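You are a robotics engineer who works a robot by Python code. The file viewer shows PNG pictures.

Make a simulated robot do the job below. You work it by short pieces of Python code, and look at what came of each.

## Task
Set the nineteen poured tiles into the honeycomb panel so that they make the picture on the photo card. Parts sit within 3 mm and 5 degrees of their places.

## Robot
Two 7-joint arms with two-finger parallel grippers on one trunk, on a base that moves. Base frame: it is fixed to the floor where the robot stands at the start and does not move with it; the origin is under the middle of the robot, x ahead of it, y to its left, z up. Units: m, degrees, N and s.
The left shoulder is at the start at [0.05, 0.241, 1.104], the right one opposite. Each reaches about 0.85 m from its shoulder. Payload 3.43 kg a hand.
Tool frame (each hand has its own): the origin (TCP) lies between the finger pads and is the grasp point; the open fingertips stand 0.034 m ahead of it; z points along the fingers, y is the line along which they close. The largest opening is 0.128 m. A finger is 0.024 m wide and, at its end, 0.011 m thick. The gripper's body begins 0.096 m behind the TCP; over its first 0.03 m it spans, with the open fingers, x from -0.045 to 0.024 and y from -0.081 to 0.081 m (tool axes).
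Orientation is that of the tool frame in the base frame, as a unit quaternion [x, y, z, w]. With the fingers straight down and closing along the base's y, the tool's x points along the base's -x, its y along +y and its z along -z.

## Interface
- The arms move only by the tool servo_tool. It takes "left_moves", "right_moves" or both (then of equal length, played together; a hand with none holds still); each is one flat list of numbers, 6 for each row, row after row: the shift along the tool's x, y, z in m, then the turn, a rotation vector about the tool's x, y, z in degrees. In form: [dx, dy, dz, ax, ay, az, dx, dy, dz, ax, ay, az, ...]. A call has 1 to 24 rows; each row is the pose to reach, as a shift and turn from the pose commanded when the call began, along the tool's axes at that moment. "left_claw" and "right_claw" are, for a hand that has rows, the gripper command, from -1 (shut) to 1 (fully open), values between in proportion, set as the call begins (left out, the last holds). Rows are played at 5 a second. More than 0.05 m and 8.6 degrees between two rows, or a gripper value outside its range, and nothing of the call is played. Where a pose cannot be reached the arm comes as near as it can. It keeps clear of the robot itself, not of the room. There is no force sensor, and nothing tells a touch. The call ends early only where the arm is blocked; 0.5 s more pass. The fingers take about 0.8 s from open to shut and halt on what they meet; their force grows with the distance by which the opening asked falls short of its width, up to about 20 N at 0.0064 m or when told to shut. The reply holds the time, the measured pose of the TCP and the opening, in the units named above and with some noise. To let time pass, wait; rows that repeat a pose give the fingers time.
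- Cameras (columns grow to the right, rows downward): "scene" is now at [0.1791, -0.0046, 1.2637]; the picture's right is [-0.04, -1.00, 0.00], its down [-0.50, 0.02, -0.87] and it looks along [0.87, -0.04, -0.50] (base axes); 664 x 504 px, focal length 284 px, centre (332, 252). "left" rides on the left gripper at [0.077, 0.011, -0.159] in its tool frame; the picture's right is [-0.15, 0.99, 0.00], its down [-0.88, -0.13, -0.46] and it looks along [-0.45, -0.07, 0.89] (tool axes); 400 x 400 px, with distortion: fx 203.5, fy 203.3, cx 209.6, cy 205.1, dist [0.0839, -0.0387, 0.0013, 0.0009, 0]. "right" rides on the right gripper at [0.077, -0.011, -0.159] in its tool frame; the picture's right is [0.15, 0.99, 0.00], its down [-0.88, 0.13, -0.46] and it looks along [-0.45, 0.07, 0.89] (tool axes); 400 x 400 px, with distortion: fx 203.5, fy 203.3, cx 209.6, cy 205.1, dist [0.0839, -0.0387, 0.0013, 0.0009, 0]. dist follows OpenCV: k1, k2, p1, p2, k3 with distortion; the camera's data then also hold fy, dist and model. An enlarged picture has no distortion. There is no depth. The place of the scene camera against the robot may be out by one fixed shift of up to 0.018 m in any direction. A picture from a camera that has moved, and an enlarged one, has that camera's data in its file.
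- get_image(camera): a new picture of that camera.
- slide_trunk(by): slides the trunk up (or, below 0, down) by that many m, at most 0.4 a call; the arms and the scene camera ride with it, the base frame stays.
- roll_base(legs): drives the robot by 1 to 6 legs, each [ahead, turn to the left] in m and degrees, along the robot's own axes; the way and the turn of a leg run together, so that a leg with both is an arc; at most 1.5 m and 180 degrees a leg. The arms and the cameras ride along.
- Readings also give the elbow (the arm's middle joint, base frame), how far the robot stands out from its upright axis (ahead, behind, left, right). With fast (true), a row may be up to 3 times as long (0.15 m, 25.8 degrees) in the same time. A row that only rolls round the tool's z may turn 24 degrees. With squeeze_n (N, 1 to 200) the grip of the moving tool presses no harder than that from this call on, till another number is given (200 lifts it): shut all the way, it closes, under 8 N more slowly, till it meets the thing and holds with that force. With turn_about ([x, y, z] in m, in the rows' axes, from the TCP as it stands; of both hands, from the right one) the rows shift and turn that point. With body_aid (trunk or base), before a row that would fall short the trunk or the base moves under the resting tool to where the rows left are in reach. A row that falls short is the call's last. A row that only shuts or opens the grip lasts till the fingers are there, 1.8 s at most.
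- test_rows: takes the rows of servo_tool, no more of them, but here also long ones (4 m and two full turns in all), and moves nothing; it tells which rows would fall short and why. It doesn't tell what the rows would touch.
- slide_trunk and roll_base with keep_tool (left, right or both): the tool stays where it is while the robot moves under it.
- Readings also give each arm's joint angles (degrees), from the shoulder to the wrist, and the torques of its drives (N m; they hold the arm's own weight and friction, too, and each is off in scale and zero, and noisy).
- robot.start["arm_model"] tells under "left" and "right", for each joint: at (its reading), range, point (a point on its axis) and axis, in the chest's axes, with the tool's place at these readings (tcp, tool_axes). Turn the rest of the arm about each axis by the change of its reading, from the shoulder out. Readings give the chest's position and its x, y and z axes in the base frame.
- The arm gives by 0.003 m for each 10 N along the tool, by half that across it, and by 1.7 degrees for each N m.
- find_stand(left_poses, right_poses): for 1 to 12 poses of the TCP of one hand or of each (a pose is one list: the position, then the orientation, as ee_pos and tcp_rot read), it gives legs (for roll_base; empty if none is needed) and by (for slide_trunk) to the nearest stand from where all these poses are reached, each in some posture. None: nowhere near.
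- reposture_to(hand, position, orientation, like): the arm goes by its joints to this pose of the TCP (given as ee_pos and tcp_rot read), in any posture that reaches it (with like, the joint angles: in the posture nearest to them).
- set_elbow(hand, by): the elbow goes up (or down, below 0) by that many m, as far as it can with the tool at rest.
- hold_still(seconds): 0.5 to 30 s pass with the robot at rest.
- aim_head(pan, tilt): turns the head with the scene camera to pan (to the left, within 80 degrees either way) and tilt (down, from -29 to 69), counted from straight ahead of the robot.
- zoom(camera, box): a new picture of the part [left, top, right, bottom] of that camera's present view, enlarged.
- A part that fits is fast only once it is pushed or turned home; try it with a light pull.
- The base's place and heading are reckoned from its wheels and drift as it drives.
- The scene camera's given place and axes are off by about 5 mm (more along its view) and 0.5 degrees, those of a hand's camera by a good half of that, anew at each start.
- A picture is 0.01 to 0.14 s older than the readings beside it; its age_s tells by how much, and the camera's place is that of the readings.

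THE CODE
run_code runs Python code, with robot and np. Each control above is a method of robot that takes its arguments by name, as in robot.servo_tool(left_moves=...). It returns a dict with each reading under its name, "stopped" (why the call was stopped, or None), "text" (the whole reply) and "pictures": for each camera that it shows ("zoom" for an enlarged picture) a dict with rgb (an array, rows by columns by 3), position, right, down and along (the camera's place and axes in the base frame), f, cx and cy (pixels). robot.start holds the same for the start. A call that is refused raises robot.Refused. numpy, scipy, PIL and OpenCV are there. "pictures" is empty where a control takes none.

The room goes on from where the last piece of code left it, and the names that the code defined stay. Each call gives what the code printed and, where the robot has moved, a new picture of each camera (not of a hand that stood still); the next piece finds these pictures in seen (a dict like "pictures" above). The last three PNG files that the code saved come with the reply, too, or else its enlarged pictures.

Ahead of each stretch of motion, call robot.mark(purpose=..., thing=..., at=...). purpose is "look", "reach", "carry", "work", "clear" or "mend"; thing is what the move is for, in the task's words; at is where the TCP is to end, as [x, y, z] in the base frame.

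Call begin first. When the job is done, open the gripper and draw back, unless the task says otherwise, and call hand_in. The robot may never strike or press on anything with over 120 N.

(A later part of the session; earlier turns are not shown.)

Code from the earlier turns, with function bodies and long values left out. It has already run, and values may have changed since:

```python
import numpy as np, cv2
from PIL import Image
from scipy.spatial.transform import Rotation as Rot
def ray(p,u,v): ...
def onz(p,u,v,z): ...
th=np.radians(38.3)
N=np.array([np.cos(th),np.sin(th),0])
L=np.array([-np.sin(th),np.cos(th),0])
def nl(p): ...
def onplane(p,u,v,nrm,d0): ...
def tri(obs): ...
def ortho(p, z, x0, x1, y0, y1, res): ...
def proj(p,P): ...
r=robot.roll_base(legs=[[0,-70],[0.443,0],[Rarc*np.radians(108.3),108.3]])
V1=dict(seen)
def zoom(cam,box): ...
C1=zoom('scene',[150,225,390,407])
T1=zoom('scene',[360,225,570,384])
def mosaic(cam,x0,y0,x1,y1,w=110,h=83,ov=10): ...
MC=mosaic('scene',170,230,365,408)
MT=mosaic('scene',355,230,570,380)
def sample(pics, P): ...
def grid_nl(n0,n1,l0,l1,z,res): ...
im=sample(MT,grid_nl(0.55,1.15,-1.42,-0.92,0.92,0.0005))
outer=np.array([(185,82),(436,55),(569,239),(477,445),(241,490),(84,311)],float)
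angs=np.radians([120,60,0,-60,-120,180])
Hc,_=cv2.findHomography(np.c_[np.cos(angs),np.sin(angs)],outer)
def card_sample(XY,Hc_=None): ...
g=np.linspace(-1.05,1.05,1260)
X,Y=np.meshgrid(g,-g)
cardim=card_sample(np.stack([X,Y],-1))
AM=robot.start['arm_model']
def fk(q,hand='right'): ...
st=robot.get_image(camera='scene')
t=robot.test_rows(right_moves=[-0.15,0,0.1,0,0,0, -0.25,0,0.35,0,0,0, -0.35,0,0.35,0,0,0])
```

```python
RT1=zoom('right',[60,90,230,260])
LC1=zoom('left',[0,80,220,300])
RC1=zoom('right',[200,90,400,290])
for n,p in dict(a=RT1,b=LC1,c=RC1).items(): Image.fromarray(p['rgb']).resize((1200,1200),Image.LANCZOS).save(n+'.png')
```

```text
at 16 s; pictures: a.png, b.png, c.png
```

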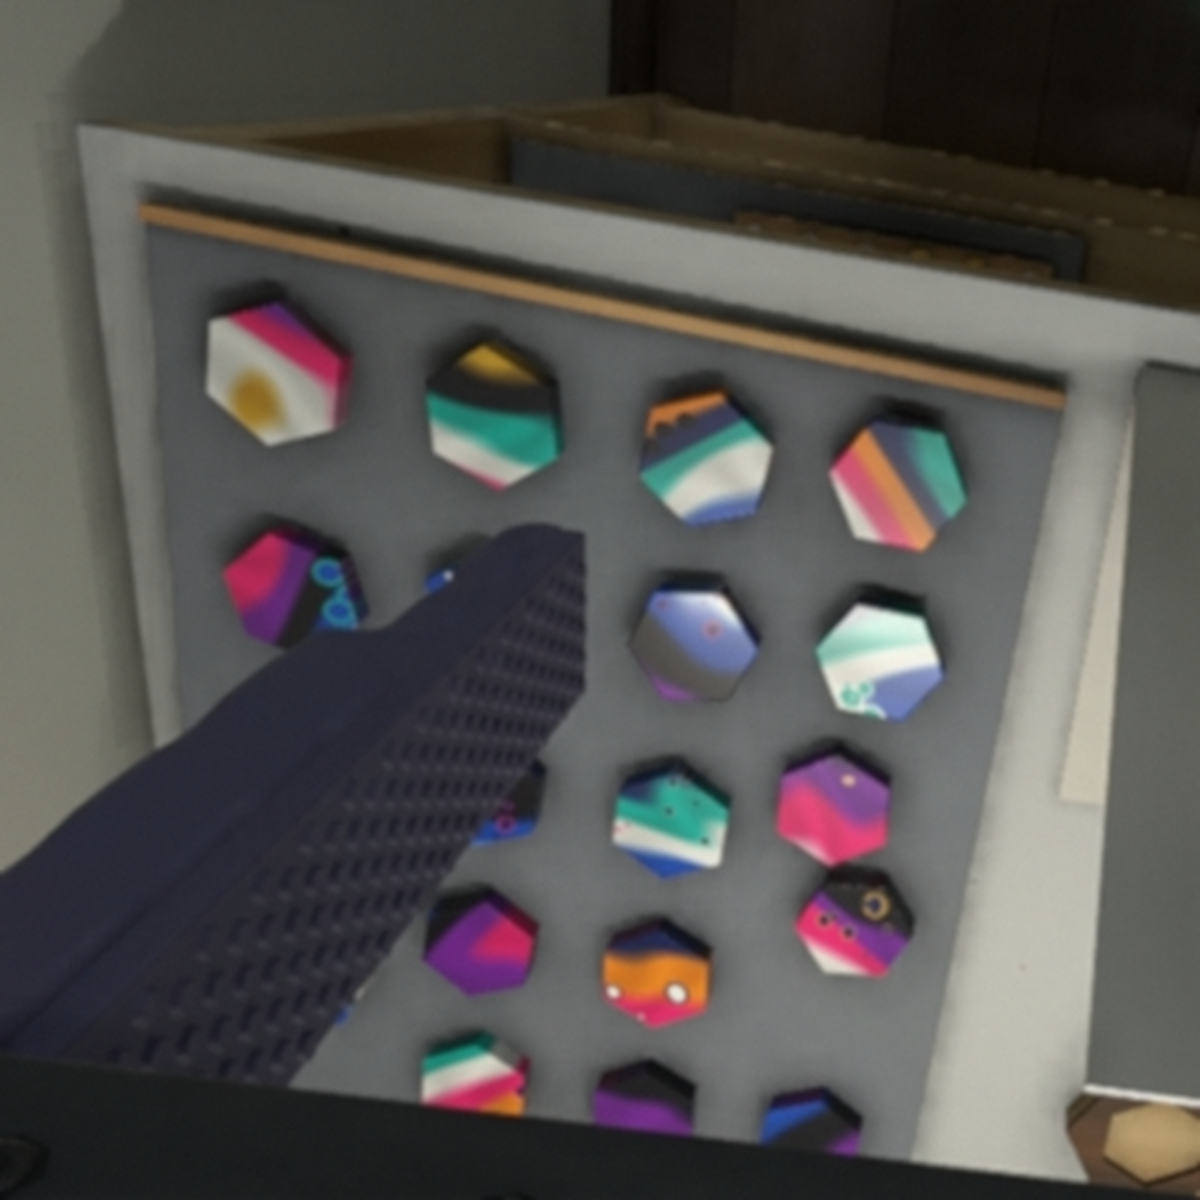

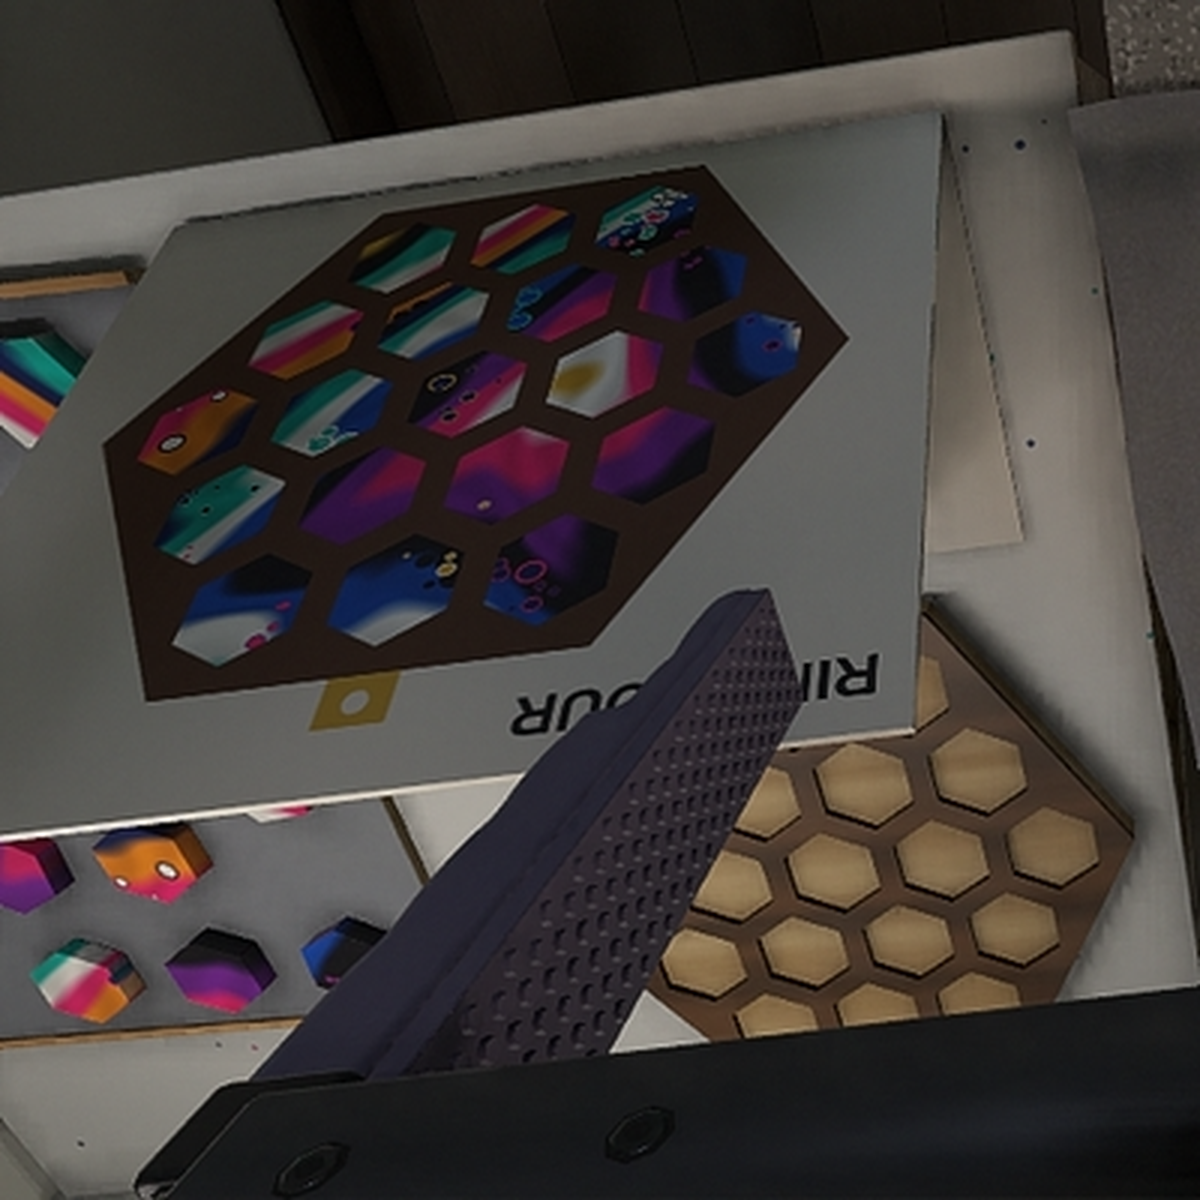

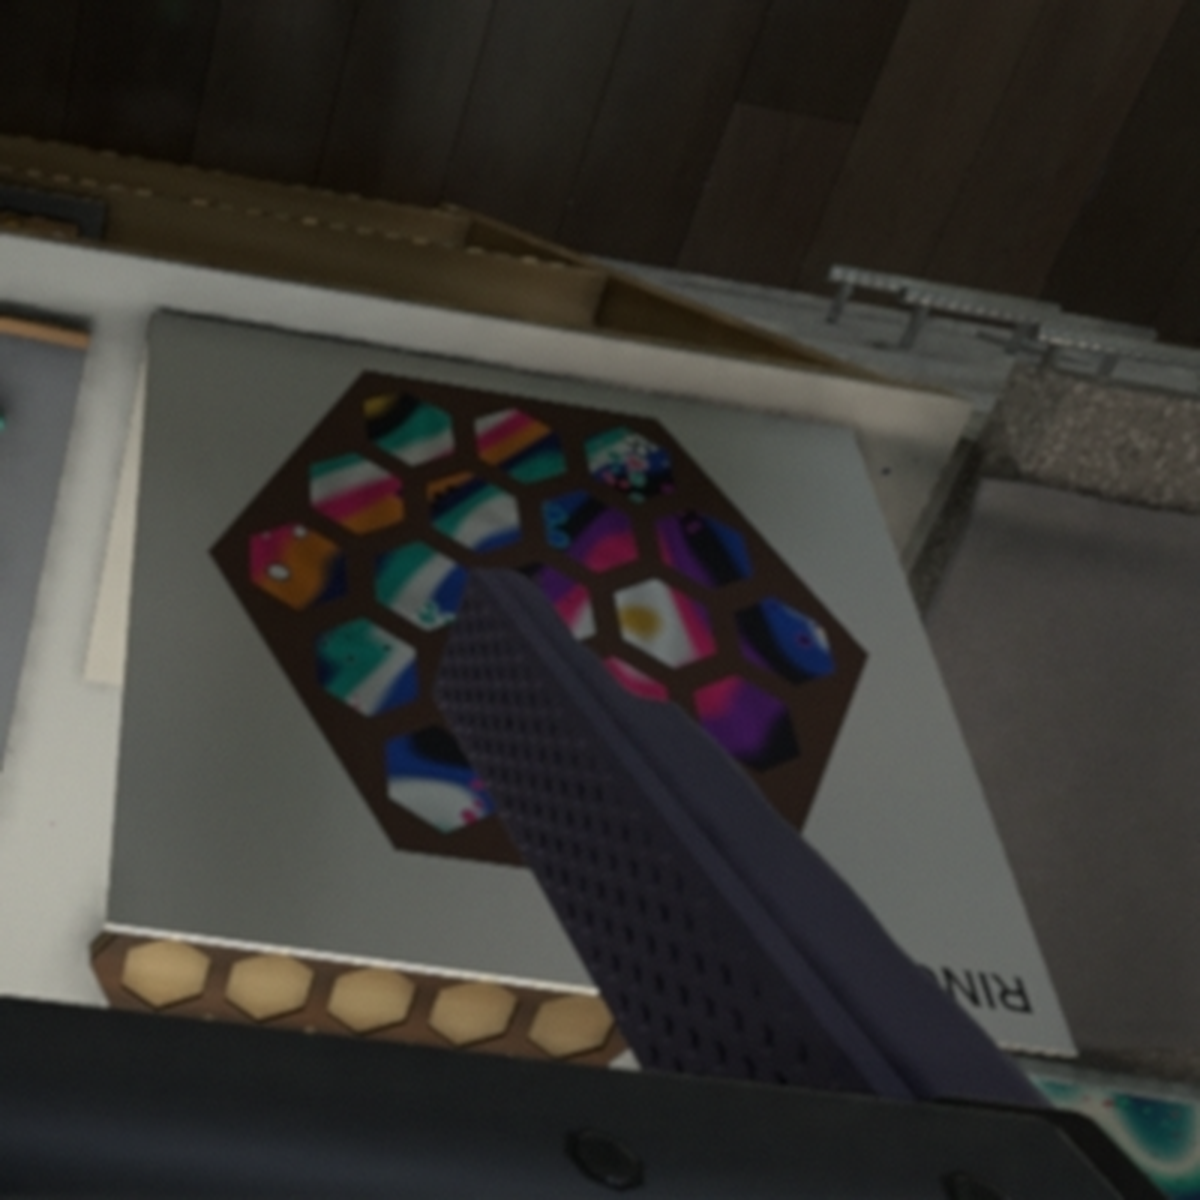

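```python
def T3(*obs):
    o=[(p,u/3,v/3) if p['rgb'].shape[0]==400 else (p,u,v) for p,u,v in obs]
    X=tri(o);return nl(X),np.round([np.linalg.norm(proj(p,X)[0]-(u,v)) for p,u,v in o],1)
S4=V1['scene']
print('card TL',T3((LC1,914,732),(RC1,1076,1054)),T3((LC1,914,732),(RC1,1076,1054),(S4,143,233)))
print('card TR',T3((RC1,105,926),(S4,365,214)))
print('card BL',T3((LC1,940,113),(RC1,853,433)))
print('card BR',T3((LC1,176,227),(RC1,151,320)))
print('shelf FL',T3((LC1,1072,32),(RC1,972,402)))
print('shelf FR',T3((RT1,79,127),(S4,581,359)))
print('orange dot',T3((LC1,167,869),(RT1,677,993)),T3((LC1,167,869),(RT1,677,993),(T1,125,113)))
print('dot',T3((LC1,1020,145),(RC1,886,470)))
print('hex',T3((LC1,847,339),(RC1,868,655)),T3((LC1,104,446),(RC1,208,551)),T3((LC1,847,339),(RC1,868,655),(C1,84,311)),T3((LC1,104,446),(RC1,208,551),(C1,569,239)))
print('panel', nl(onz(LC1,1133/3,833/3,.918)),nl(onz(LC1,921/3,598/3,.918)),nl(onz(RC1,88/3,958/3,.918)))
print('base plate',nl(onz(LC1,1023/3,540/3,.893)),nl(onz(RC1,86/3,680/3,.893)))
print('wall',nl(onz(RT1,610/3,90/3,0)),nl(onz(RT1,610/3,5/3,0)),nl(onz(RT1,655/3,5/3,0)))
print(r['left_ee_pos'],nl(np.array(r['right_elbow'])))
```

```text
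card TL (array([ 0.7312, -0.6036,  1.1475]), array([1.9, 1.5])) (array([ 0.7314, -0.6081,  1.1557]), array([8.3, 6.9, 7.4]))
card TR (array([ 0.7171, -0.9458,  1.1701]), array([3.8, 2.2]))
card BL (array([ 0.5828, -0.6063,  0.8927]), array([2.4, 2. ]))
card BR (array([ 0.5878, -0.9436,  0.8869]), array([1.4, 1.3]))
shelf FL (array([ 0.5605, -0.549 ,  0.881 ]), array([2. , 1.7]))
shelf FR (array([ 0.5586, -1.3169,  0.9261]), array([0.9, 0.5]))
orange dot (array([ 0.9005, -1.103 ,  0.9003]), array([1.5, 1.8])) (array([ 0.8973, -1.1018,  0.9139]), array([ 6.7,  5.8, 15.8]))
dot (array([ 0.5986, -0.5764,  0.8844]), array([2.2, 1.9]))
hex (array([ 0.6499, -0.6349,  1.0068]), array([1.8, 1.5])) (array([ 0.6541, -0.9143,  1.003 ]), array([3.1, 2.8])) (array([ 0.6516, -0.6381,  1.015 ]), array([ 4.7,  5.1, 17. ])) (array([ 0.6552, -0.9157,  1.0123]), array([ 8. ,  6.3, 16.9]))
panel [ 0.9308 -0.5683  0.918 ] [ 0.7859 -0.6519  0.918 ] [ 0.9301 -0.9121  0.918 ]
base plate [ 0.7718 -0.603   0.893 ] [ 0.7701 -0.9412  0.893 ]
wall [ 0.5731 -1.3808  0.    ] [ 0.5052 -1.3832  0.    ] [ 0.4985 -1.344   0.    ]
[0.8571, -0.0074, 1.2526] [ 0.4113 -1.2065  1.4097]
at 16 s; pictures: none, as the robot has not moved
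```

```python
from scipy.optimize import least_squares
RNG=np.array(AM['right']['range'])
SH=np.array([0.05,-0.2412,0.0])
def Ry(a):c,s=np.cos(a),np.sin(a);return np.array([[c,0,s],[0,1,0],[-s,0,c]])
def Rx(a):c,s=np.cos(a),np.sin(a);return np.array([[1,0,0],[0,c,-s],[0,s,c]])
def Rz(a):c,s=np.cos(a),np.sin(a);return np.array([[c,-s,0],[s,c,0],[0,0,1]])
T0=np.diag([-1.,1,-1])
def toolR(yaw):  # hand straight down; yaw 0 = start pose (camera on the -x side)
    return Rz(np.radians(yaw))@T0
E0=np.array([0.02,0,-0.31]);F0=np.array([-0.02,0,-0.30])
_q4=np.radians(np.linspace(7.6,150,600));_d=np.array([np.linalg.norm(E0+Ry(-a)@F0) for a in _q4])
def ik(p,Rt,sw):
    # chest frame; sw: 0 = elbow level to the right of the shoulder-wrist line, 90 = up
    w=p-Rt[:,2]*0.236-SH;d=np.linalg.norm(w)
    if d>_d[0] or d<_d[-1]: return None
    q4=np.interp(-d,-_d,_q4);w0=E0+Ry(-q4)@F0
    a0=w0/d;e0=E0-a0*(E0@a0);e0/=np.linalg.norm(e0)
    a=w/d;rt=np.cross(a,[0,0,1.]);rt/=np.linalg.norm(rt);up=np.cross(rt,a)
    e=np.cos(np.radians(sw))*rt+np.sin(np.radians(sw))*up
    Rs=np.c_[a,e,np.cross(a,e)]@np.c_[a0,e0,np.cross(a0,e0)].T
    b=Rot.from_matrix(Rs).as_euler('YXZ',degrees=True);q1,q2,q3=-b
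    Rw=(Rs@Ry(-q4)).T@Rt@T0.T
    c=Rot.from_matrix(Rw).as_euler('ZYZ',degrees=True)
    out=[]
    wr=lambda x:(x+180)%360-180
    for s in ((q1,q2,q3),(wr(q1+180),180-q2,wr(q3+180))):
        for k in ((-c[0],-c[1],-c[2]),(wr(-c[0]+180),c[1],wr(-c[2]+180))):
            out.append(np.array([*s,np.degrees(q4),*k]))
    return out,SH+Rs@E0,SH+w
def swivel(sh,el,wr):
    a=(wr-sh)/np.linalg.norm(wr-sh);rt=np.cross(a,[0,0,1.]);rt/=np.linalg.norm(rt);up=np.cross(rt,a)
    return np.degrees(np.arctan2((el-sh)@up,(el-sh)@rt))
q0=np.array(AM['right']['at']);p,Rt,pts,_=fk(q0);sw0=swivel(SH,pts[3],pts[5]);print(sw0,ik(p,Rt,sw0))
# tiles (rough), in room frame
px=[(237,1000),(385,990),(548,995),(712,998),(235,848),(387,836),(552,833),(708,822),(253,705),(395,662),(560,666),(722,675),(225,585),(400,498),(565,505),(722,445),(250,335),(405,333),(570,340)]
tilesR=np.array([(1.15-v*0.0005,-0.92-u*0.0005) for u,v in px])
cellsR=np.array([(0.937-0.0552*(i-2),-0.745-0.0637*(j-(m-1)/2)) for i,m in enumerate([3,4,5,4,3]) for j in range(m)])
print(tilesR[[0,3,15,16,18]])
def segdist(P,a,b):
    t=np.clip(((P-a)@(b-a))/((b-a)@(b-a)),0,1);return np.linalg.norm(P-a-t[:,None]*(b-a),axis=1)
CA,CB=np.array([0.728,-0.603,1.16]),np.array([0.728,-0.945,1.16])
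def armclear(sh,el,wr):
    t=np.linspace(0,1,12)[:,None]
    c1=segdist(sh+t*(el-sh),CA,CB).min()-0.058;c2=(segdist(el+t*(wr-el),CA,CB)-(0.058-0.013*t[:,0])).min()
    return min(c1,c2),el[1]+1.38-0.06
def feas(stand,n,l,z,zc=1.227):
    nc,lc,psi=stand;Rb=Rz(np.radians(psi));o=np.array([nc,lc,zc]);ok=[]
    for sw in range(0,125,5):
        s=ik(Rb.T@(np.array([n,l,z])-o),toolR(0),sw)
        if s is None: return []
        q=[x for x in s[0] if np.all(x[:6]>RNG[:6,0]+2) and np.all(x[:6]<RNG[:6,1]-2) and x[1]<90 and x[5]>0]
        if not q: continue
        c,wl=armclear(o+Rb@SH,o+Rb@s[1],o+Rb@s[2])
        if c>0.02 and wl>0.03: ok.append(sw)
    return ok
for stand in [(0.43,-0.62,0),(0.41,-0.63,10),(0.385,-0.635,20),(0.36,-0.66,30)]:
    print(stand,np.array(stand[:2])+(Rz(np.radians(stand[2]))@SH)[:2])
    f=lambda a:(a[0],a[-1]) if a else None
    print(' tiles',[f(feas(stand,*t,0.932)) for t in tilesR])
    print(' cells',[f(feas(stand,*t,0.942)) for t in cellsR])
```

```text
6.762845718002624 ([array([ 133.961 ,   36.4396,  -91.7494,   86.1773,  125.9544, -115.1657,   57.5282]), array([ 133.961 ,   36.4396,  -91.7494,   86.1773,  -54.0456,  115.1657, -122.4718]), array([ -46.039 ,  143.5604,   88.2506,   86.1773,  125.9544, -115.1657,   57.5282]), array([ -46.039 ,  143.5604,   88.2506,   86.1773,  -54.0456,  115.1657, -122.4718])], array([ 0.2385, -0.4092,  0.1809]), array([ 0.3953, -0.1934,  0.3195]))
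[[ 0.65   -1.0385]
 [ 0.651  -1.276 ]
 [ 0.9275 -1.281 ]
 [ 0.9825 -1.045 ]
 [ 0.98   -1.205 ]]
(0.43, -0.62, 0) [ 0.48   -0.8612]
 tiles [(70, 120), (75, 120), (80, 120), (75, 120), (0, 120), (90, 120), (60, 120), (0, 120), (0, 120), (0, 120), (0, 120), (0, 120), (0, 120), (0, 120), (0, 120), None, (0, 40), (0, 120), (0, 50)]
 cells [(40, 55), (25, 55), (25, 50), (20, 55), (20, 55), (15, 50), (10, 50), (15, 60), (15, 55), (15, 50), (0, 45), (0, 40), (15, 60), (10, 55), (10, 50), (5, 40), (10, 60), (10, 50), (15, 40)]
(0.41, -0.63, 10) [ 0.5011 -0.8589]
 tiles [(85, 120), (90, 120), (90, 120), (90, 120), (70, 120), (75, 120), (80, 120), (75, 120), (0, 120), (0, 120), (0, 120), (0, 120), (0, 120), (0, 120), (0, 120), (0, 120), (0, 120), (0, 120), (0, 120)]
 cells [(25, 50), (20, 50), (20, 45), (20, 55), (15, 50), (15, 45), (5, 40), (15, 55), (15, 50), (10, 45), (0, 40), (0, 35), (15, 55), (10, 45), (5, 40), (0, 30), (10, 50), (10, 45), (15, 35)]
(0.385, -0.635, 20) [ 0.5145 -0.8446]
 tiles [(95, 120), (100, 120), (100, 120), (105, 120), (85, 120), (90, 120), (90, 120), (95, 120), (75, 120), (75, 120), (75, 120), (80, 120), (80, 120), (0, 120), (0, 120), (0, 120), (0, 120), (0, 120), (0, 120)]
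 cells [(20, 50), (20, 45), (20, 40), (15, 50), (15, 45), (15, 40), (10, 35), (15, 50), (15, 45), (10, 35), (5, 30), (0, 120), (15, 45), (10, 40), (5, 30), (0, 20), (10, 40), (10, 30), (15, 20)]
(0.36, -0.66, 30) [ 0.5239 -0.8439]
 tiles [(100, 120), (105, 120), (110, 120), (120, 120), (90, 120), (95, 120), (100, 120), (105, 120), (85, 120), (85, 120), (90, 120), (95, 120), (75, 120), (70, 120), (75, 120), (0, 120), (0, 120), (0, 120), (0, 120)]
 cells [(20, 45), (20, 40), (20, 120), (15, 45), (15, 35), (15, 30), (10, 120), (15, 45), (15, 35), (15, 30), (5, 120), (0, 120), (15, 40), (10, 30), (5, 20), (0, 120), (10, 35), (5, 20), None]
at 16 s; pictures: none, as the robot has not moved
```

```python
PITCH=219/600; TW=168/600
cellXY=np.array([((j-(m-1)/2)*PITCH,(2-i)*PITCH*np.sqrt(3)/2) for i,m in enumerate([3,4,5,4,3]) for j in range(m)])
# templates: 96 px across 1.25 flat widths
def hexmask(X,Y,half):
    return np.max([np.abs(X*np.cos(a)+Y*np.sin(a)) for a in np.radians([0,60,120])],0)<half
g=np.linspace(-0.625,0.625,200);GX,GY=np.meshgrid(g,-g)
TPL=[card_sample(np.stack([c[0]-0.002+GX*TW,c[1]+GY*TW],-1)) for c in cellXY]
g=np.linspace(-0.5,0.5,36);gx,gy=np.meshgrid(g,-g);mk=hexmask(gx,gy,0.44);sx,sy=gx[mk],gy[mk]
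def tplval(k,sx,sy,blur=2):
    t=cv2.GaussianBlur(TPL[k].astype(np.float32),(0,0),blur)
    return cv2.remap(t,((sx+0.625)/1.25*199).astype(np.float32)[None],((0.625-sy)/1.25*199).astype(np.float32)[None],cv2.INTER_LINEAR)[0]
TV=np.array([tplval(k,sx,sy) for k in range(19)])
def ncc(a,b):
    a=a-a.mean((-2,-1),keepdims=True);b=b-b.mean((-2,-1),keepdims=True)
    return (a*b).sum((-2,-1))/np.sqrt((a*a).sum((-2,-1))*(b*b).sum((-2,-1)))
ort=sample(MT,grid_nl(0.55,1.15,-1.42,-0.92,0.92,0.0005));ortb=cv2.GaussianBlur(ort.astype(np.float32),(0,0),1)
match=[]
for i,(u,v) in enumerate(px):
    best=np.full((19,4),-1.)
    for ang in range(0,360,3):
        c,s=np.cos(np.radians(ang)),np.sin(np.radians(ang))
        for du in (-4,0,4):
            for dv in (-4,0,4):
                U=(u+du+97*(c*sx-s*sy)).astype(np.float32);V=(v+dv-97*(s*sx+c*sy)).astype(np.float32)
                sc=ncc(cv2.remap(ortb,U[None],V[None],cv2.INTER_LINEAR),TV)
                w=sc>best[:,0];best[w]=np.c_[sc,np.tile([ang,du,dv],(19,1))][w]
    o=np.argsort(-best[:,0]);match.append((o[0],best[o[0],1]))
    print(i,'cell',o[0],best[o[0]].round(2),'next',o[1],best[o[1],0].round(2))
```

```text
0 cell 17 [ 0.99 87.   -4.    0.  ] next 4 0.63
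1 cell 14 [  0.99 351.     0.     0.  ] next 2 0.76
2 cell 18 [  1. 306.  -4.   0.] next 2 0.78
3 cell 8 [ 0.99 54.    0.    4.  ] next 11 0.53
4 cell 10 [  0.99 327.    -4.     0.  ] next 14 0.62
5 cell 7 [ 0.99 39.   -4.    0.  ] next 1 0.74
6 cell 16 [  0.98 123.     0.     0.  ] next 2 0.65
7 cell 13 [  0.98 195.     0.     0.  ] next 9 0.71
8 cell 4 [  0.99 183.     0.     0.  ] next 5 0.76
9 cell 6 [  0.97 294.     0.     4.  ] next 14 0.69
10 cell 0 [ 0.97 54.    0.    4.  ] next 3 0.6
11 cell 2 [  0.99 231.     0.    -4.  ] next 14 0.8
12 cell 9 [  0.96 273.     0.     0.  ] next 3 0.7
13 cell 11 [  0.98 120.     0.     4.  ] next 15 0.52
14 cell 5 [  0.99 354.     0.    -4.  ] next 3 0.81
15 cell 1 [ 0.99 93.    0.   -4.  ] next 2 0.75
16 cell 12 [  0.57 117.    -4.    -4.  ] next 17 0.45
17 cell 3 [  0.99 117.    -4.     0.  ] next 5 0.81
18 cell 15 [  0.99 357.     4.    -4.  ] next 4 0.54
at 16 s; pictures: none, as the robot has not moved
```

```python
T2C=[17,14,18,8,10,7,16,13,4,6,0,2,9,11,5,1,12,3,15]
CA,CB=np.array([0.728,-0.603,1.153]),np.array([0.728,-0.945,1.153])
def margin(stand,n,l,z,zc=1.227,ret=False):
    nc,lc,psi=stand;Rb=Rz(np.radians(psi));o=np.array([nc,lc,zc]);best=(-9,None)
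    for sw in range(-10,125,10):
        s=ik(Rb.T@(np.array([n,l,z])-o),toolR(0),sw)
        if s is None: return best if ret else -9
        for x in s[0]:
            if x[1]<90 and x[5]>0:
                jm=min((x[:6]-RNG[:6,0]).min(),(RNG[:6,1]-x[:6]).min(),x[3]-15)
                c,wl=armclear(o+Rb@SH,o+Rb@s[1],o+Rb@s[2])
                m=min(jm/15,c/0.06,wl/0.06)
                if m>best[0]: best=(round(m,2),sw,round(c,3),x.round(0))
    return best if ret else best[0]
import time;t0=time.time()
tab={}
for psi in (0,10,20):
    for sn in (0.36,0.40,0.44,0.48,0.50):
        for sl in (-0.84,-0.89,-0.94):
            c=np.array([sn,sl])-(Rz(np.radians(psi))@SH)[:2];stand=(*c,psi)
            m=np.array([min(margin(stand,*tilesR[i],0.932),margin(stand,*cellsR[T2C[i]],0.942)) for i in range(19)])
            tab[(psi,sn,sl)]=m
            print(psi,sn,sl,' '.join('  - ' if x<0 else '%4.1f'%x for x in m))
print(time.time()-t0)
```

```text
0 0.36 -0.84  0.5  0.7  0.5  0.3  0.6   -   0.6  0.7   -    -    -    -   0.5   -    -    -    -    -    - 
0 0.36 -0.89  0.5  0.7  0.5   -   0.5   -   0.6  0.7   -    -    -    -   0.4  0.6   -    -    -    -    - 
0 0.36 -0.94  0.6  0.7  0.5   -   0.5   -   0.5  0.6   -    -    -    -    -   0.5   -    -    -    -    - 
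0 0.4 -0.84  0.7  0.8  0.5  0.9  0.8  0.7  0.7  1.0  0.2  0.5   -    -   1.0  0.8   -    -    -    -    - 
0 0.4 -0.89  0.7  1.0  0.7  0.7  0.8  0.3  0.7  1.0   -   0.5   -    -   0.9  0.9  0.3   -   0.5   -    - 
0 0.4 -0.94  0.7  1.0  0.7  0.5  0.8   -   0.7  0.9   -   0.4   -    -   0.8  1.0   -    -   0.7   -    - 
0 0.44 -0.84  0.8  1.0  0.6  1.1  0.8  1.2  0.8  1.1  1.0  0.9   -    -   1.1  1.0  1.0   -   0.9   -    - 
0 0.44 -0.89  0.5  1.0  0.7  1.2  0.8  0.9  0.8  1.2  0.8  1.0   -    -   1.1  1.1  1.0   -   1.2  0.4   - 
0 0.44 -0.94  0.2  0.8  0.8  1.0  0.8  0.3  0.8  1.2  0.6  1.1   -    -   1.2  1.2  0.9   -   1.0   -   0.7
0 0.48 -0.84  0.6  1.2  0.7  1.1  0.8  1.3  0.9  1.3  1.1  1.1  0.6  0.9  1.3  1.1  1.0   -   1.3  1.1   - 
0 0.48 -0.89  0.1  0.9  0.8  1.3  0.8  1.2  0.9  1.3  1.1  1.1  0.3  0.8  1.2  1.3  1.0  0.7  1.4  0.9  1.2
0 0.48 -0.94   -   0.3  0.9  1.2  0.6  0.7  0.9  1.3  0.9  1.2   -   0.7  1.2  1.4  1.1  0.5  1.2  0.5  1.3
0 0.5 -0.84  0.4  1.2  0.8  1.2  0.8  1.1  0.9  1.4  1.1  1.1  0.8  0.9  1.3  1.1  1.1   -   1.3  1.1  0.5
0 0.5 -0.89   -   0.7  0.8  1.3  0.7  1.2  0.9  1.3  1.1  1.2  0.6  1.0  1.2  1.4  1.0  0.8  1.4  1.0  1.1
0 0.5 -0.94   -   0.2  0.9  1.2  0.4  0.8  0.9  1.3  1.0  1.2  0.3  0.9  1.2  1.6  1.1  0.7  1.2  0.7  1.4
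10 0.36 -0.84  0.5  0.7  0.4  0.3  0.6   -   0.5  0.7   -    -    -    -   0.5   -    -    -    -    -    - 
10 0.36 -0.89  0.5  0.7  0.5   -   0.5   -   0.5  0.7   -    -    -    -   0.4  0.6   -    -    -    -    - 
10 0.36 -0.94  0.5  0.7  0.5   -   0.4   -   0.5  0.5   -    -    -    -    -   0.5   -    -    -    -    - 
10 0.4 -0.84  0.6  0.8  0.5  0.9  0.7  0.7  0.7  0.8  0.2  0.5   -    -   0.9  0.7   -    -    -    -    - 
10 0.4 -0.89  0.7  0.8  0.6  0.7  0.8  0.3  0.7  1.0   -   0.5   -    -   0.9  0.8  0.3   -   0.5   -    - 
10 0.4 -0.94  0.7  0.9  0.7  0.5  0.8   -   0.7  0.9   -   0.4   -    -   0.8  0.8   -    -   0.7   -    - 
10 0.44 -0.84  0.7  1.0  0.6  1.1  0.8  1.1  0.8  1.1  1.0  0.8   -    -   1.1  1.0  0.8   -   0.9   -    - 
10 0.44 -0.89  0.5  1.0  0.7  1.1  0.8  1.0  0.8  1.1  0.8  0.9   -    -   1.1  1.1  1.0   -   1.1  0.4   - 
10 0.44 -0.94  0.2  0.8  0.7  1.0  0.8  0.6  0.8  1.1  0.5  0.9   -    -   1.0  1.2  0.9   -   1.1   -   0.7
10 0.48 -0.84  0.6  0.9  0.5  1.1  0.7  1.1  0.9  1.3  0.9  1.1  0.6  0.9  1.3  1.0  1.0   -   1.3  1.1   - 
10 0.48 -0.89  0.1  0.9  0.8  1.1  0.8  1.2  0.9  1.3  1.0  1.1  0.3  0.8  1.2  1.2  1.0  0.7  1.2  0.9  0.9
10 0.48 -0.94   -   0.3  0.9  1.2  0.6  1.0  0.9  1.2  0.9  1.2   -   0.7  1.1  1.4  1.0  0.5  1.3  0.6  1.1
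10 0.5 -0.84  0.4  1.0  0.6  1.2  0.8  1.1  0.9  1.2  1.0  1.1  0.8  0.8  1.2  1.1  1.1   -   1.3  1.0  0.5
10 0.5 -0.89   -   0.7  0.8  1.1  0.7  1.2  0.9  1.3  1.0  1.2  0.6  0.9  1.2  1.4  1.0  0.8  1.2  1.0  1.0
10 0.5 -0.94   -   0.2  0.9  1.2  0.4  0.9  0.9  1.2  1.0  1.2  0.3  0.9  1.1  1.6  1.0  0.7  1.3  0.8  1.2
20 0.36 -0.84  0.4  0.5  0.4  0.3  0.6   -   0.5  0.7   -    -    -    -   0.5   -    -    -    -    -    - 
20 0.36 -0.89  0.5  0.7  0.4   -   0.5   -   0.5  0.7   -    -    -    -   0.3  0.6   -    -    -    -    - 
20 0.36 -0.94  0.5  0.7  0.5   -   0.4   -   0.5  0.5   -    -    -    -    -   0.5   -    -    -    -    - 
20 0.4 -0.84  0.6  0.8  0.4  0.9  0.7  0.7  0.6  0.8  0.2  0.5   -    -   0.7  0.7   -    -    -    -    - 
20 0.4 -0.89  0.6  0.8  0.6  0.7  0.7  0.3  0.7  0.8   -   0.5   -    -   0.8  0.8  0.3   -   0.5   -    - 
20 0.4 -0.94  0.7  0.8  0.6  0.5  0.8   -   0.7  0.9   -   0.3   -    -   0.8  0.8   -    -   0.7   -    - 
20 0.44 -0.84  0.7  0.7  0.4  1.1  0.8  0.9  0.8  1.1  0.8  0.8   -    -   1.1  0.7  0.8   -   0.9   -    - 
20 0.44 -0.89  0.5  1.0  0.6  1.0  0.8  1.0  0.8  1.1  0.8  0.9   -    -   1.1  0.9  0.8   -   1.0  0.4   - 
20 0.44 -0.94  0.2  0.8  0.7  1.0  0.8  0.6  0.8  1.1  0.5  0.9   -    -   1.0  1.1  0.9   -   1.1   -   0.7
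20 0.48 -0.84  0.6  0.9  0.5  1.1  0.8  1.0  0.9  1.0  0.9  0.9  0.6  0.7  1.0  1.0  1.0   -   1.3  0.9   - 
20 0.48 -0.89  0.1  0.9  0.7  1.1  0.8  1.0  0.9  1.2  0.8  1.1  0.3  0.8  1.2  1.2  1.0  0.7  1.2  0.9  0.9
20 0.48 -0.94   -   0.3  0.8  1.0  0.6  1.0  0.9  1.2  0.9  1.2   -   0.7  1.1  1.4  0.9  0.4  1.1  0.6  1.1
20 0.5 -0.84  0.4  1.0  0.5  1.2  0.8  1.0  0.9  1.0  1.0  0.9  0.8  0.8  0.9  1.0  1.1   -   1.3  0.9  0.5
20 0.5 -0.89   -   0.7  0.7  1.1  0.7  1.0  0.9  1.2  0.9  1.0  0.6  0.7  1.2  1.4  1.0  0.8  1.2  1.0  1.0
20 0.5 -0.94   -   0.2  0.8  1.0  0.4  0.9  0.9  1.2  0.9  1.2  0.3  0.8  1.1  1.6  1.0  0.7  1.1  0.8  1.2
23.219454288482666
at 16 s; pictures: none, as the robot has not moved
```

```python
TA=np.array([m[1] for m in match]);TA=(TA+180)%360-180
RW=Rz(th)   # room -> base frame
def meas(n=6,hand='right'):
    ps=[];rs=[]
    for _ in range(n):
        p=robot.get_image(camera=hand)['pictures'][hand];ps.append(p['position']);rs.append(np.c_[p['right'],p['down'],p['along']])
    return np.array(ps),np.array(rs)
ps,rs=meas(8);print(ps.std(0),np.degrees(Rot.from_matrix(rs@rs[0].T).as_rotvec()).std(0))
cur_p=np.array(r['right_ee_pos']);cur_R=Rot.from_quat(r['right_tcp_rot']).as_matrix()
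cur_stand=(*nl(np.array([*r['robot x, y, heading'][:2],0]))[:2],r['robot x, y, heading'][2]-38.3)
def rows_from(p0,R0,poses):
    out=[]
    for p,R in poses: out+=list(R0.T@(p-p0))+list(Rot.from_matrix(R0.T@R).as_rotvec(degrees=True))
    return [float(x) for x in out]
def emu(stand,n,l,z,g):
    # pose in the base frame that lies to the robot now as (n,l,z,g) would from the stand
    dR=Rz(np.radians(cur_stand[2]-stand[2]));p=dR@(np.array([n-stand[0],l-stand[1],z]))+np.array([cur_stand[0],cur_stand[1],0])
    return RW@p,RW@dR@toolR(g)
def j7of(stand,n,l,z,g,sw):
    Rb=Rz(np.radians(stand[2]));o=np.array([stand[0],stand[1],1.227]);s=ik(Rb.T@(np.array([n,l,z])-o),Rb.T@toolR(g),sw)
    return [x for x in s[0] if x[1]<90 and x[5]>0][0]
STAND=(0.386,-0.64,12)
for i in range(19):
    a=margin(STAND,*tilesR[i],0.932,ret=True);b=margin(STAND,*cellsR[T2C[i]],0.942,ret=True)
    print(i,T2C[i],TA[i],a,b)
```

```text
[0. 0. 0.] [0. 0. 0.]
0 17 87.0 (np.float64(0.26), 120, np.float64(0.067), array([135.,  13., 125., 140.,  87.,  29.,  43.])) (np.float64(0.86), 30, np.float64(0.052), array([ 115.,   39., -131.,  114.,  -80.,   61., -115.]))
1 14 -9.0 (np.float64(1.1), 100, np.float64(0.133), array([153.,  31., 119., 128.,  37.,  16.,  79.])) (np.float64(1.0), 30, np.float64(0.076), array([ 114.,   41., -132.,  103.,  -77.,   62., -128.]))
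2 18 -54.0 (np.float64(2.12), 120, np.float64(0.155), array([137.,  33., 111., 112.,  56.,  36.,  60.])) (np.float64(0.61), 20, np.float64(0.037), array([ 111.,   55., -126.,  118.,  -87.,   69., -121.]))
3 8 54.0 (np.float64(2.2), 120, np.float64(0.152), array([137.,  44., 108.,  94.,  46.,  44.,  68.])) (np.float64(1.1), 30, np.float64(0.066), array([ 105.,   24., -124.,   81.,  -70.,   66., -131.]))
4 10 -33.0 (np.float64(0.74), 110, np.float64(0.044), array([139.,  14., 135., 128.,  59.,  23.,  79.])) (np.float64(1.07), 20, np.float64(0.064), array([ 103.,   46., -118.,   90.,  -80.,   71., -139.]))
5 7 39.0 (np.float64(1.48), 120, np.float64(0.095), array([131.,  19., 125., 117.,  60.,  35.,  74.])) (np.float64(1.11), 40, np.float64(0.076), array([ 107.,   10., -130.,   72.,  -59.,   63., -132.]))
6 16 123.0 (np.float64(1.81), 120, np.float64(0.141), array([131.,  30., 120., 101.,  50.,  40.,  78.])) (np.float64(0.91), 30, np.float64(0.055), array([ 111.,   29., -126.,  108.,  -78.,   61., -110.]))
7 13 -165.0 (np.float64(1.93), 120, np.float64(0.132), array([129.,  42., 118.,  83.,  42.,  48.,  83.])) (np.float64(1.34), 30, np.float64(0.081), array([ 110.,   32., -127.,   99.,  -75.,   63., -122.]))
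8 4 -177.0 (np.float64(1.26), -10, np.float64(0.075), array([ -33.,   74.,   32.,  114., -103.,   94., -165.])) (np.float64(0.91), 30, np.float64(0.055), array([ 102.,   23., -123.,   67.,  -67.,   69., -144.]))
9 6 -66.0 (np.float64(1.49), -10, np.float64(0.138), array([ -34.,   75.,   35.,  100., -103.,   93., -179.])) (np.float64(1.13), 30, np.float64(0.068), array([ 107.,   40., -129.,   74.,  -69.,   68., -154.]))
10 0 54.0 (np.float64(1.56), -10, np.float64(0.18), array([ -38.,   75.,   42.,   86., -102.,   92.,  166.])) (np.float64(0.56), 40, np.float64(0.034), array([  96.,    7., -131.,   35.,  -53.,   74., -160.]))
11 2 -129.0 (np.float64(1.65), -10, np.float64(0.175), array([ -31.,   77.,   36.,   66., -102.,   90.,  149.])) (np.float64(0.85), 40, np.float64(0.053), array([ 102.,   25., -134.,   51.,  -55.,   69., -165.]))
12 9 -87.0 (np.float64(1.45), 0, np.float64(0.087), array([  32.,   84.,  -39.,  103.,  -97.,   85., -163.])) (np.float64(1.22), 30, np.float64(0.073), array([ 108.,   33., -127.,   87.,  -72.,   65., -135.]))
13 11 120.0 (np.float64(2.43), 10, np.float64(0.146), array([  97.,   82., -109.,   81.,  -87.,   78.,  178.])) (np.float64(1.13), 20, np.float64(0.068), array([ 106.,   54., -122.,   91.,  -81.,   71., -147.]))
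14 5 -6.0 (np.float64(2.38), 10, np.float64(0.148), array([  89.,   83., -101.,   65.,  -85.,   79.,  162.])) (np.float64(1.02), 30, np.float64(0.061), array([ 104.,   32., -126.,   72.,  -68.,   68., -148.]))
15 1 93.0 (np.float64(0.04), -10, np.float64(0.076), array([  75.,   62.,  -68.,   16., -101.,   86.,  133.])) (np.float64(0.77), 40, np.float64(0.046), array([ 100.,   17., -132.,   46.,  -54.,   71., -161.]))
16 12 117.0 (np.float64(1.57), 20, np.float64(0.094), array([ 101.,   62., -120.,   66.,  -77.,   74., -179.])) (np.float64(1.23), 30, np.float64(0.074), array([ 107.,   22., -123.,   91.,  -73.,   64., -119.]))
17 3 117.0 (np.float64(1.56), 20, np.float64(0.094), array([  97.,   63., -117.,   53.,  -75.,   76.,  167.])) (np.float64(1.0), 40, np.float64(0.06), array([ 103.,   11., -131.,   58.,  -56.,   67., -145.]))
18 15 -3.0 (np.float64(0.76), -10, np.float64(0.062), array([  75.,   58.,  -69.,   26., -101.,   87.,  147.])) (np.float64(0.86), 20, np.float64(0.052), array([ 110.,   55., -125.,  106.,  -84.,   70., -134.]))
at 16 s; pictures: none, as the robot has not moved
```

```python
def window(stand,n,l,z,zc=1.227,cm=0.03,jm=3):
    nc,lc,psi=stand;Rb=Rz(np.radians(psi));o=np.array([nc,lc,zc]);ok=[]
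    for sw in range(10,100,5):
        s=ik(Rb.T@(np.array([n,l,z])-o),toolR(0),sw)
        if s is None: return None
        for x in s[0]:
            if x[1]<90 and x[5]>0 and x[2]<0 and x[0]>0:
                j=min((x[:6]-RNG[:6,0]).min(),(RNG[:6,1]-x[:6]).min(),x[3]-15)
                if j>jm:
                    c,wl=armclear(o+Rb@SH,o+Rb@s[1],o+Rb@s[2])
                    if c>cm and wl>0.03: ok.append(sw)
    return (ok[0],ok[-1]) if ok else None
f=lambda a:'  -  ' if a is None else '%2d-%2d'%a
for psi in (-10,0,10):
    for sn,sl in ((0.36,-0.89),(0.36,-0.96),(0.40,-0.85),(0.40,-0.92),(0.44,-0.85),(0.44,-0.92),(0.49,-0.88)):
        c=np.array([sn,sl])-(Rz(np.radians(psi))@SH)[:2];stand=(*c,psi)
        print(psi,sn,sl,c.round(3))
        print('  T',' '.join(f(window(stand,*tilesR[i],0.932)) for i in range(19)))
        print('  C',' '.join(f(window(stand,*cellsR[T2C[i]],0.942)) for i in range(19)))
```

```text
-10 0.36 -0.89 [ 0.353 -0.644]
  T 10-20 10-15 10-10 10-15 10-30 10-25 10-30 10-35 10-40 10-40 10-40 10-45 10-45 10-50   -     -     -     -     -  
  C 35-60 30-55 40-55   -   40-55   -   40-65 30-60   -     -     -     -     -   40-50   -     -   45-50   -   30-55
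-10 0.36 -0.96 [ 0.353 -0.714]
  T 10-25 10-20 10-15 10-10 10-35 10-30 10-25 10-30 10-40 10-40 10-40 10-40 10-45 10-45 10-50   -     -     -     -  
  C 40-65 35-60 35-60   -     -     -     -   45-45   -     -     -     -     -   40-55   -     -     -     -   30-55
-10 0.4 -0.85 [ 0.393 -0.604]
  T   -     -     -   10-10 10-20 10-20 10-20 10-30 10-30 10-35 10-35 10-45 10-40 10-45   -     -     -     -     -  
  C 30-55 20-55 30-50 25-55 25-55 35-45 25-65 20-60   -   40-50   -     -   25-55 25-50 50-55   -   20-60   -   25-50
-10 0.4 -0.92 [ 0.393 -0.674]
  T 10-15 10-10   -     -   10-25 10-20 10-20 10-25 10-35 10-35 10-35 10-35 10-40 10-45 10-45   -   10-50   -     -  
  C 25-65 20-60 30-55 40-40 25-55   -   25-65 20-60   -   50-55   -     -   25-55 15-55   -     -   25-45   -   20-55
-10 0.44 -0.85 [ 0.433 -0.604]
  T   -     -     -     -   10-15 10-10 10-15 10-20 10-25 10-30 10-30 10-40 10-35 10-40 10-45   -   10-45   -     -  
  C 20-55 15-55 25-50 15-60 15-50 20-60 15-65 15-60 25-55 20-50   -     -   15-55 15-50 20-55   -   15-65 30-55 20-50
-10 0.44 -0.92 [ 0.433 -0.674]
  T   -     -     -     -   10-20 10-15 10-15 10-15 10-30 10-30 10-30 10-30 10-40 10-40 10-40   -   10-45 10-50   -  
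  C 15-65 15-60 20-60 20-60 10-55   -   15-70 15-65 35-55 15-55   -     -   15-60 10-50 25-55   -   15-55   -   10-55
-10 0.49 -0.88 [ 0.483 -0.634]
  T   -     -     -     -     -     -     -     -   10-20 10-20 10-20 10-25 10-30 10-35 10-35 10-45 10-45 10-45 10-45
  C 10-65 10-55 15-55 15-65 10-55 20-55 15-75 15-65 20-60 10-50 40-55 25-55 15-60 10-50 15-55 25-55 15-70 20-60 10-50
0 0.36 -0.89 [ 0.31  -0.649]
  T 10-10   -     -     -   10-20 10-20 10-20 10-25 10-30 10-35 10-35 10-45 10-40 10-45   -     -     -     -     -  
  C 35-55 30-50 40-50   -   40-50   -   40-55 30-55   -     -     -     -     -   40-50   -     -   45-55   -   30-50
0 0.36 -0.96 [ 0.31  -0.719]
  T 10-20 10-10   -     -   10-30 10-25 10-20 10-20 10-35 10-35 10-35 10-35 10-40 10-45 10-45   -     -     -     -  
  C 40-55 35-55 35-55   -     -     -   50-60 45-55   -     -     -     -     -   40-50   -     -     -     -   30-50
0 0.4 -0.85 [ 0.35  -0.609]
  T   -     -     -     -   10-10 10-10 10-10 10-20 10-25 10-30 10-30 10-45 10-35 10-40   -     -     -     -     -  
  C 30-50 20-50 30-45 25-55 25-50 35-55 25-55 20-55   -   40-50   -     -   25-50 25-45 50-50   -   20-55   -   25-45
0 0.4 -0.92 [ 0.35  -0.679]
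  T   -     -     -     -   10-20 10-15 10-10 10-15 10-30 10-30 10-30 10-30 10-35 10-40 10-40   -   10-50   -     -  
  C 25-55 20-55 30-50 40-55 25-50   -   25-60 20-55   -   50-50   -     -   25-55 15-50   -     -   25-60   -   20-50
0 0.44 -0.85 [ 0.39  -0.609]
  T   -     -     -     -     -     -     -   10-10 10-20 10-20 10-25 10-35 10-30 10-35 10-40   -   10-45   -     -  
  C 20-50 15-45 25-40 15-55 15-45 20-55 15-55 15-55 25-55 20-50   -     -   15-50 15-45 20-50   -   15-55 30-55 20-40
0 0.44 -0.92 [ 0.39  -0.679]
  T   -     -     -     -   10-10   -     -     -   10-20 10-20 10-20 10-25 10-30 10-35 10-35   -   10-45 10-45   -  
  C 15-55 15-55 20-50 20-55 10-50 30-55 15-65 15-60 35-55 15-50   -     -   15-55 10-45 25-55   -   15-60   -   10-50
0 0.49 -0.88 [ 0.44  -0.639]
  T   -     -     -     -     -     -     -     -   10-10 10-10 10-10 10-15 10-20 10-25 10-30 10-45 10-40 10-40 10-45
  C 10-55 10-50 15-45 15-55 10-45 20-60 15-65 15-55 20-55 10-45 40-55 25-50 15-50 10-40 15-50 25-55 15-60 20-55 10-40
10 0.36 -0.89 [ 0.269 -0.661]
  T   -     -     -     -   10-15 10-10   -   10-15 10-25 10-30 10-30 10-45 10-35 10-45   -     -     -     -     -  
  C 35-50 30-50 40-45   -   40-50   -   40-50 30-50   -     -     -     -     -   40-45   -     -   45-55   -   30-45
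10 0.36 -0.96 [ 0.269 -0.731]
  T 10-10   -     -     -   10-20 10-15 10-10 10-10 10-30 10-30 10-25 10-30 10-35 10-40 10-45   -     -     -     -  
  C 40-50 35-50 35-50   -     -     -   50-55 45-55   -     -     -     -     -   40-50   -     -     -     -   30-50
10 0.4 -0.85 [ 0.309 -0.621]
  T   -     -     -     -     -     -     -     -   10-15 10-20 10-25 10-40 10-30 10-40   -     -     -     -     -  
  C 30-45 20-45 30-35 25-50 25-45 35-55 25-50 20-50   -   40-50   -     -   25-50 25-40 50-50   -   20-50   -   25-40
10 0.4 -0.92 [ 0.309 -0.691]
  T   -     -     -     -   10-10   -     -     -   10-20 10-20 10-20 10-25 10-30 10-35 10-40   -   10-50   -     -  
  C 25-50 20-50 30-45 40-55 25-50   -   25-55 20-50   -   50-50   -     -   25-50 15-45   -     -   25-55   -   20-45
10 0.44 -0.85 [ 0.349 -0.621]
  T   -     -     -     -     -     -     -     -     -   10-10 10-10 10-25 10-20 10-30 10-35   -   10-40   -     -  
  C 20-40 15-40 25-35 15-50 15-40 20-55 15-50 15-45 25-50 20-45   -     -   15-45 15-40 20-50   -   15-50 30-50 20-35
10 0.44 -0.92 [ 0.349 -0.691]
  T   -     -     -     -     -     -     -     -   10-15 10-10 10-10 10-10 10-25 10-30 10-30   -   10-40 10-45   -  
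  C 15-50 15-45 20-40 20-55 10-45 30-55 15-55 15-50 35-50 15-50   -     -   15-50 10-45 25-50   -   15-55   -   10-40
10 0.49 -0.88 [ 0.399 -0.651]
  T   -     -     -     -     -     -     -     -     -     -     -     -   10-15 10-20 10-20 10-40 10-35 10-35 10-40
  C 10-45 10-40 15-35 15-50 10-40 20-55 15-55 15-50 20-50 10-45 40-50 25-50 15-45 10-35 15-45 25-50 15-55 20-55 10-35
at 16 s; pictures: none, as the robot has not moved
```

```python
def window2(stand,n,l,z,zc=1.227,jm=4):
    nc,lc,psi=stand;Rb=Rz(np.radians(psi));o=np.array([nc,lc,zc]);ok=[]
    for sw in range(-90,40,5):
        s=ik(Rb.T@(np.array([n,l,z])-o),toolR(0),sw)
        if s is None: return None
        for x in s[0]:
            if x[1]<84 and x[5]>0:
                j=min((x[:6]-RNG[:6,0]).min(),(RNG[:6,1]-x[:6]).min(),x[3]-15)
                if j>jm and (o+Rb@s[1])[1]+1.38-0.06>0.03: ok.append(sw)
    return (ok[0],ok[-1]) if ok else None
f=lambda a:'   -   ' if a is None else '%3d:%3d'%a
for psi,sn,sl in ((0,0.42,-0.9),(12,0.42,-0.91),(12,0.44,-0.88),(12,0.494,-0.895),(20,0.5,-0.895)):
    c=np.array([sn,sl])-(Rz(np.radians(psi))@SH)[:2];stand=(*c,psi)
    print(psi,sn,sl,c.round(3))
    for z in (0.932,0.99):
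        print('  T',' '.join(f(window2(stand,*tilesR[i],z)) for i in range(19)))
    for z in (0.942,0.99):
        print('  C',' '.join(f(window2(stand,*cellsR[T2C[i]],z)) for i in range(19)))
Lv=V1['left']
im=sample([Lv],grid_nl(0.45,1.15,-0.75,0.15,0.897,0.001))
for l in np.arange(-0.7,0.15,0.1): cv2.line(im,(int((0.15-l)*1000),0),(int((0.15-l)*1000),15),(255,255,0));cv2.putText(im,'%.1f'%l,(int((0.15-l)*1000)-15,30),0,0.45,(255,255,0))
for n in np.arange(0.5,1.15,0.1): cv2.line(im,(0,int((1.15-n)*1000)),(15,int((1.15-n)*1000)),(255,255,0));cv2.putText(im,'%.1f'%n,(18,int((1.15-n)*1000)+4),0,0.45,(255,255,0))
Image.fromarray(im).save('a.png')
```

```text
0 0.42 -0.9 [ 0.37  -0.659]
  T -25:  0 -30: -5 -30: -5 -35: -5 -30: 15 -30: -5 -35: -5 -40: -5 -30: 25 -35: 25 -45: 25 -60: 30 -35: 30 -50: 35 -70: 35    -    -70: 35    -       -   
  T -20: -5 -20:-10 -25:-15 -25:-15 -20:  5 -25:-10 -25:-10 -30:-10 -25: 20 -25: 20 -30: 20 -40: 20 -25: 30 -35: 35 -50: 35    -    -70: 35 -70: 35    -   
  C -35: 35 -35: 35 -30: 35 -70: 35 -45: 35 -60: 35 -35: 35 -40: 35 -70: 35 -70: 35    -       -    -55: 35 -45: 35 -70: 35    -    -50: 35    -    -35: 35
  C -25: 35 -30: 35 -25: 35 -50: 35 -35: 35 -60: 35 -30: 35 -30: 35 -70: 35 -60: 35    -       -    -40: 35 -35: 35 -70: 35    -    -35: 35    -    -30: 35
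12 0.42 -0.91 [ 0.321 -0.684]
  T -25: -5 -25:-10 -30:-15 -35:-15 -30:  0 -30:  0 -35: -5 -40: -5 -30: 15 -35: 15 -40: -5 -55:  0 -35: 25 -50: 30 -70: 30    -    -70: 35 -70: 35    -   
  T -20:-10 -20:-15 -25:-20 -25:-20 -20:-10 -25:-10 -25:-10 -30:-10 -25:  5 -25:  5 -30:-10 -40:-10 -25: 20 -35: 25 -50: 25    -    -65: 35 -70: 35    -   
  C -35: 35 -40: 35 -30: 35 -70: 35 -50: 35 -70: 35 -35: 35 -40: 35 -70: 35 -70: 35    -       -    -55: 35 -45: 35 -70: 35    -    -50: 35    -    -35: 35
  C -25: 35 -30: 35 -25: 35 -50: 35 -35: 35 -70: 35 -30: 35 -30: 35 -70: 35 -60: 35    -       -    -40: 35 -35: 35 -70: 35    -    -35: 35    -    -30: 35
12 0.44 -0.88 [ 0.341 -0.654]
  T -25:-10 -25:-15 -30:-15 -35:-15 -30: -5 -30: -5 -35: -5 -40: -5 -30: -5 -35: -5 -40: -5 -60: -5 -35: 20 -50: 25 -70: 30    -    -70: 35 -70: 35    -   
  T -20:-15 -20:-20 -25:-20 -25:-20 -20:-10 -25:-10 -25:-15 -30:-15 -25:-10 -25:-10 -30:-10 -40:-15 -25: 15 -35: 20 -50: 25    -    -50: 35 -70: 35    -   
  C -30: 35 -35: 35 -30: 35 -50: 35 -40: 35 -70: 35 -35: 35 -35: 35 -70: 35 -60: 35    -       -    -45: 35 -40: 35 -70: 35    -    -40: 35 -70: 35 -35: 35
  C -25: 35 -25: 35 -25: 35 -40: 35 -30: 35 -50: 35 -25: 35 -30: 35 -60: 35 -45: 35    -       -    -35: 35 -30: 35 -50: 35    -    -30: 35 -70: 35 -25: 35
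12 0.494 -0.895 [ 0.395 -0.669]
  T    -    -25:-20 -30:-20 -30:-20 -25:-10 -30:-10 -30:-15 -35:-15 -30:  0 -30:  0 -35: -5 -45: -5 -30: 10 -40: 15 -45: 15 -70: 35 -45: 30 -55: 30 -70: 35
  T    -       -       -    -25:-25 -20:-15 -20:-15 -25:-20 -25:-20 -20: -5 -25:-10 -25:-10 -30:-10 -25:-10 -30:  5 -35:-10 -70: 25 -35: 25 -40: 25 -60: 30
  C -30: 35 -30: 35 -25: 35 -40: 35 -35: 35 -45: 35 -30: 35 -30: 35 -50: 35 -40: 35 -70: 35 -70: 35 -35: 35 -35: 35 -45: 35 -70: 35 -35: 35 -65: 35 -30: 35
  C -20: 35 -25: 35 -20: 35 -30: 35 -25: 35 -35: 35 -25: 35 -25: 35 -35: 35 -30: 35 -70: 35 -50: 35 -30: 35 -25: 35 -35: 35 -60: 35 -30: 35 -45: 35 -25: 35
20 0.5 -0.895 [ 0.371 -0.685]
  T    -    -25:-20 -30:-25 -30:-25 -25:-15 -30:-15 -30:-20 -35:-20 -30: -5 -30:-10 -35:-10 -45:-10 -30:  0 -35:  0 -45:  0 -70: 25 -45: 25 -55: 25 -70: 30
  T    -       -       -       -    -20:-15 -20:-20 -25:-25 -25:-25 -20:-10 -25:-15 -25:-15 -30:-20 -25: -5 -30:-10 -30: -5 -60: 10 -35: 20 -40: 20 -55: 20
  C -30: 35 -30: 35 -25: 30 -40: 35 -35: 35 -45: 35 -30: 35 -30: 35 -45: 35 -40: 35 -70: 35 -65: 35 -35: 35 -35: 30 -40: 35 -70: 35 -35: 35 -60: 35 -30: 30
  C -20: 35 -25: 35 -20: 25 -30: 35 -25: 35 -35: 35 -25: 35 -25: 35 -35: 35 -30: 35 -70: 35 -45: 35 -30: 35 -25: 25 -35: 35 -55: 35 -25: 35 -45: 35 -25: 25
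at 16 s; pictures: a.png
```

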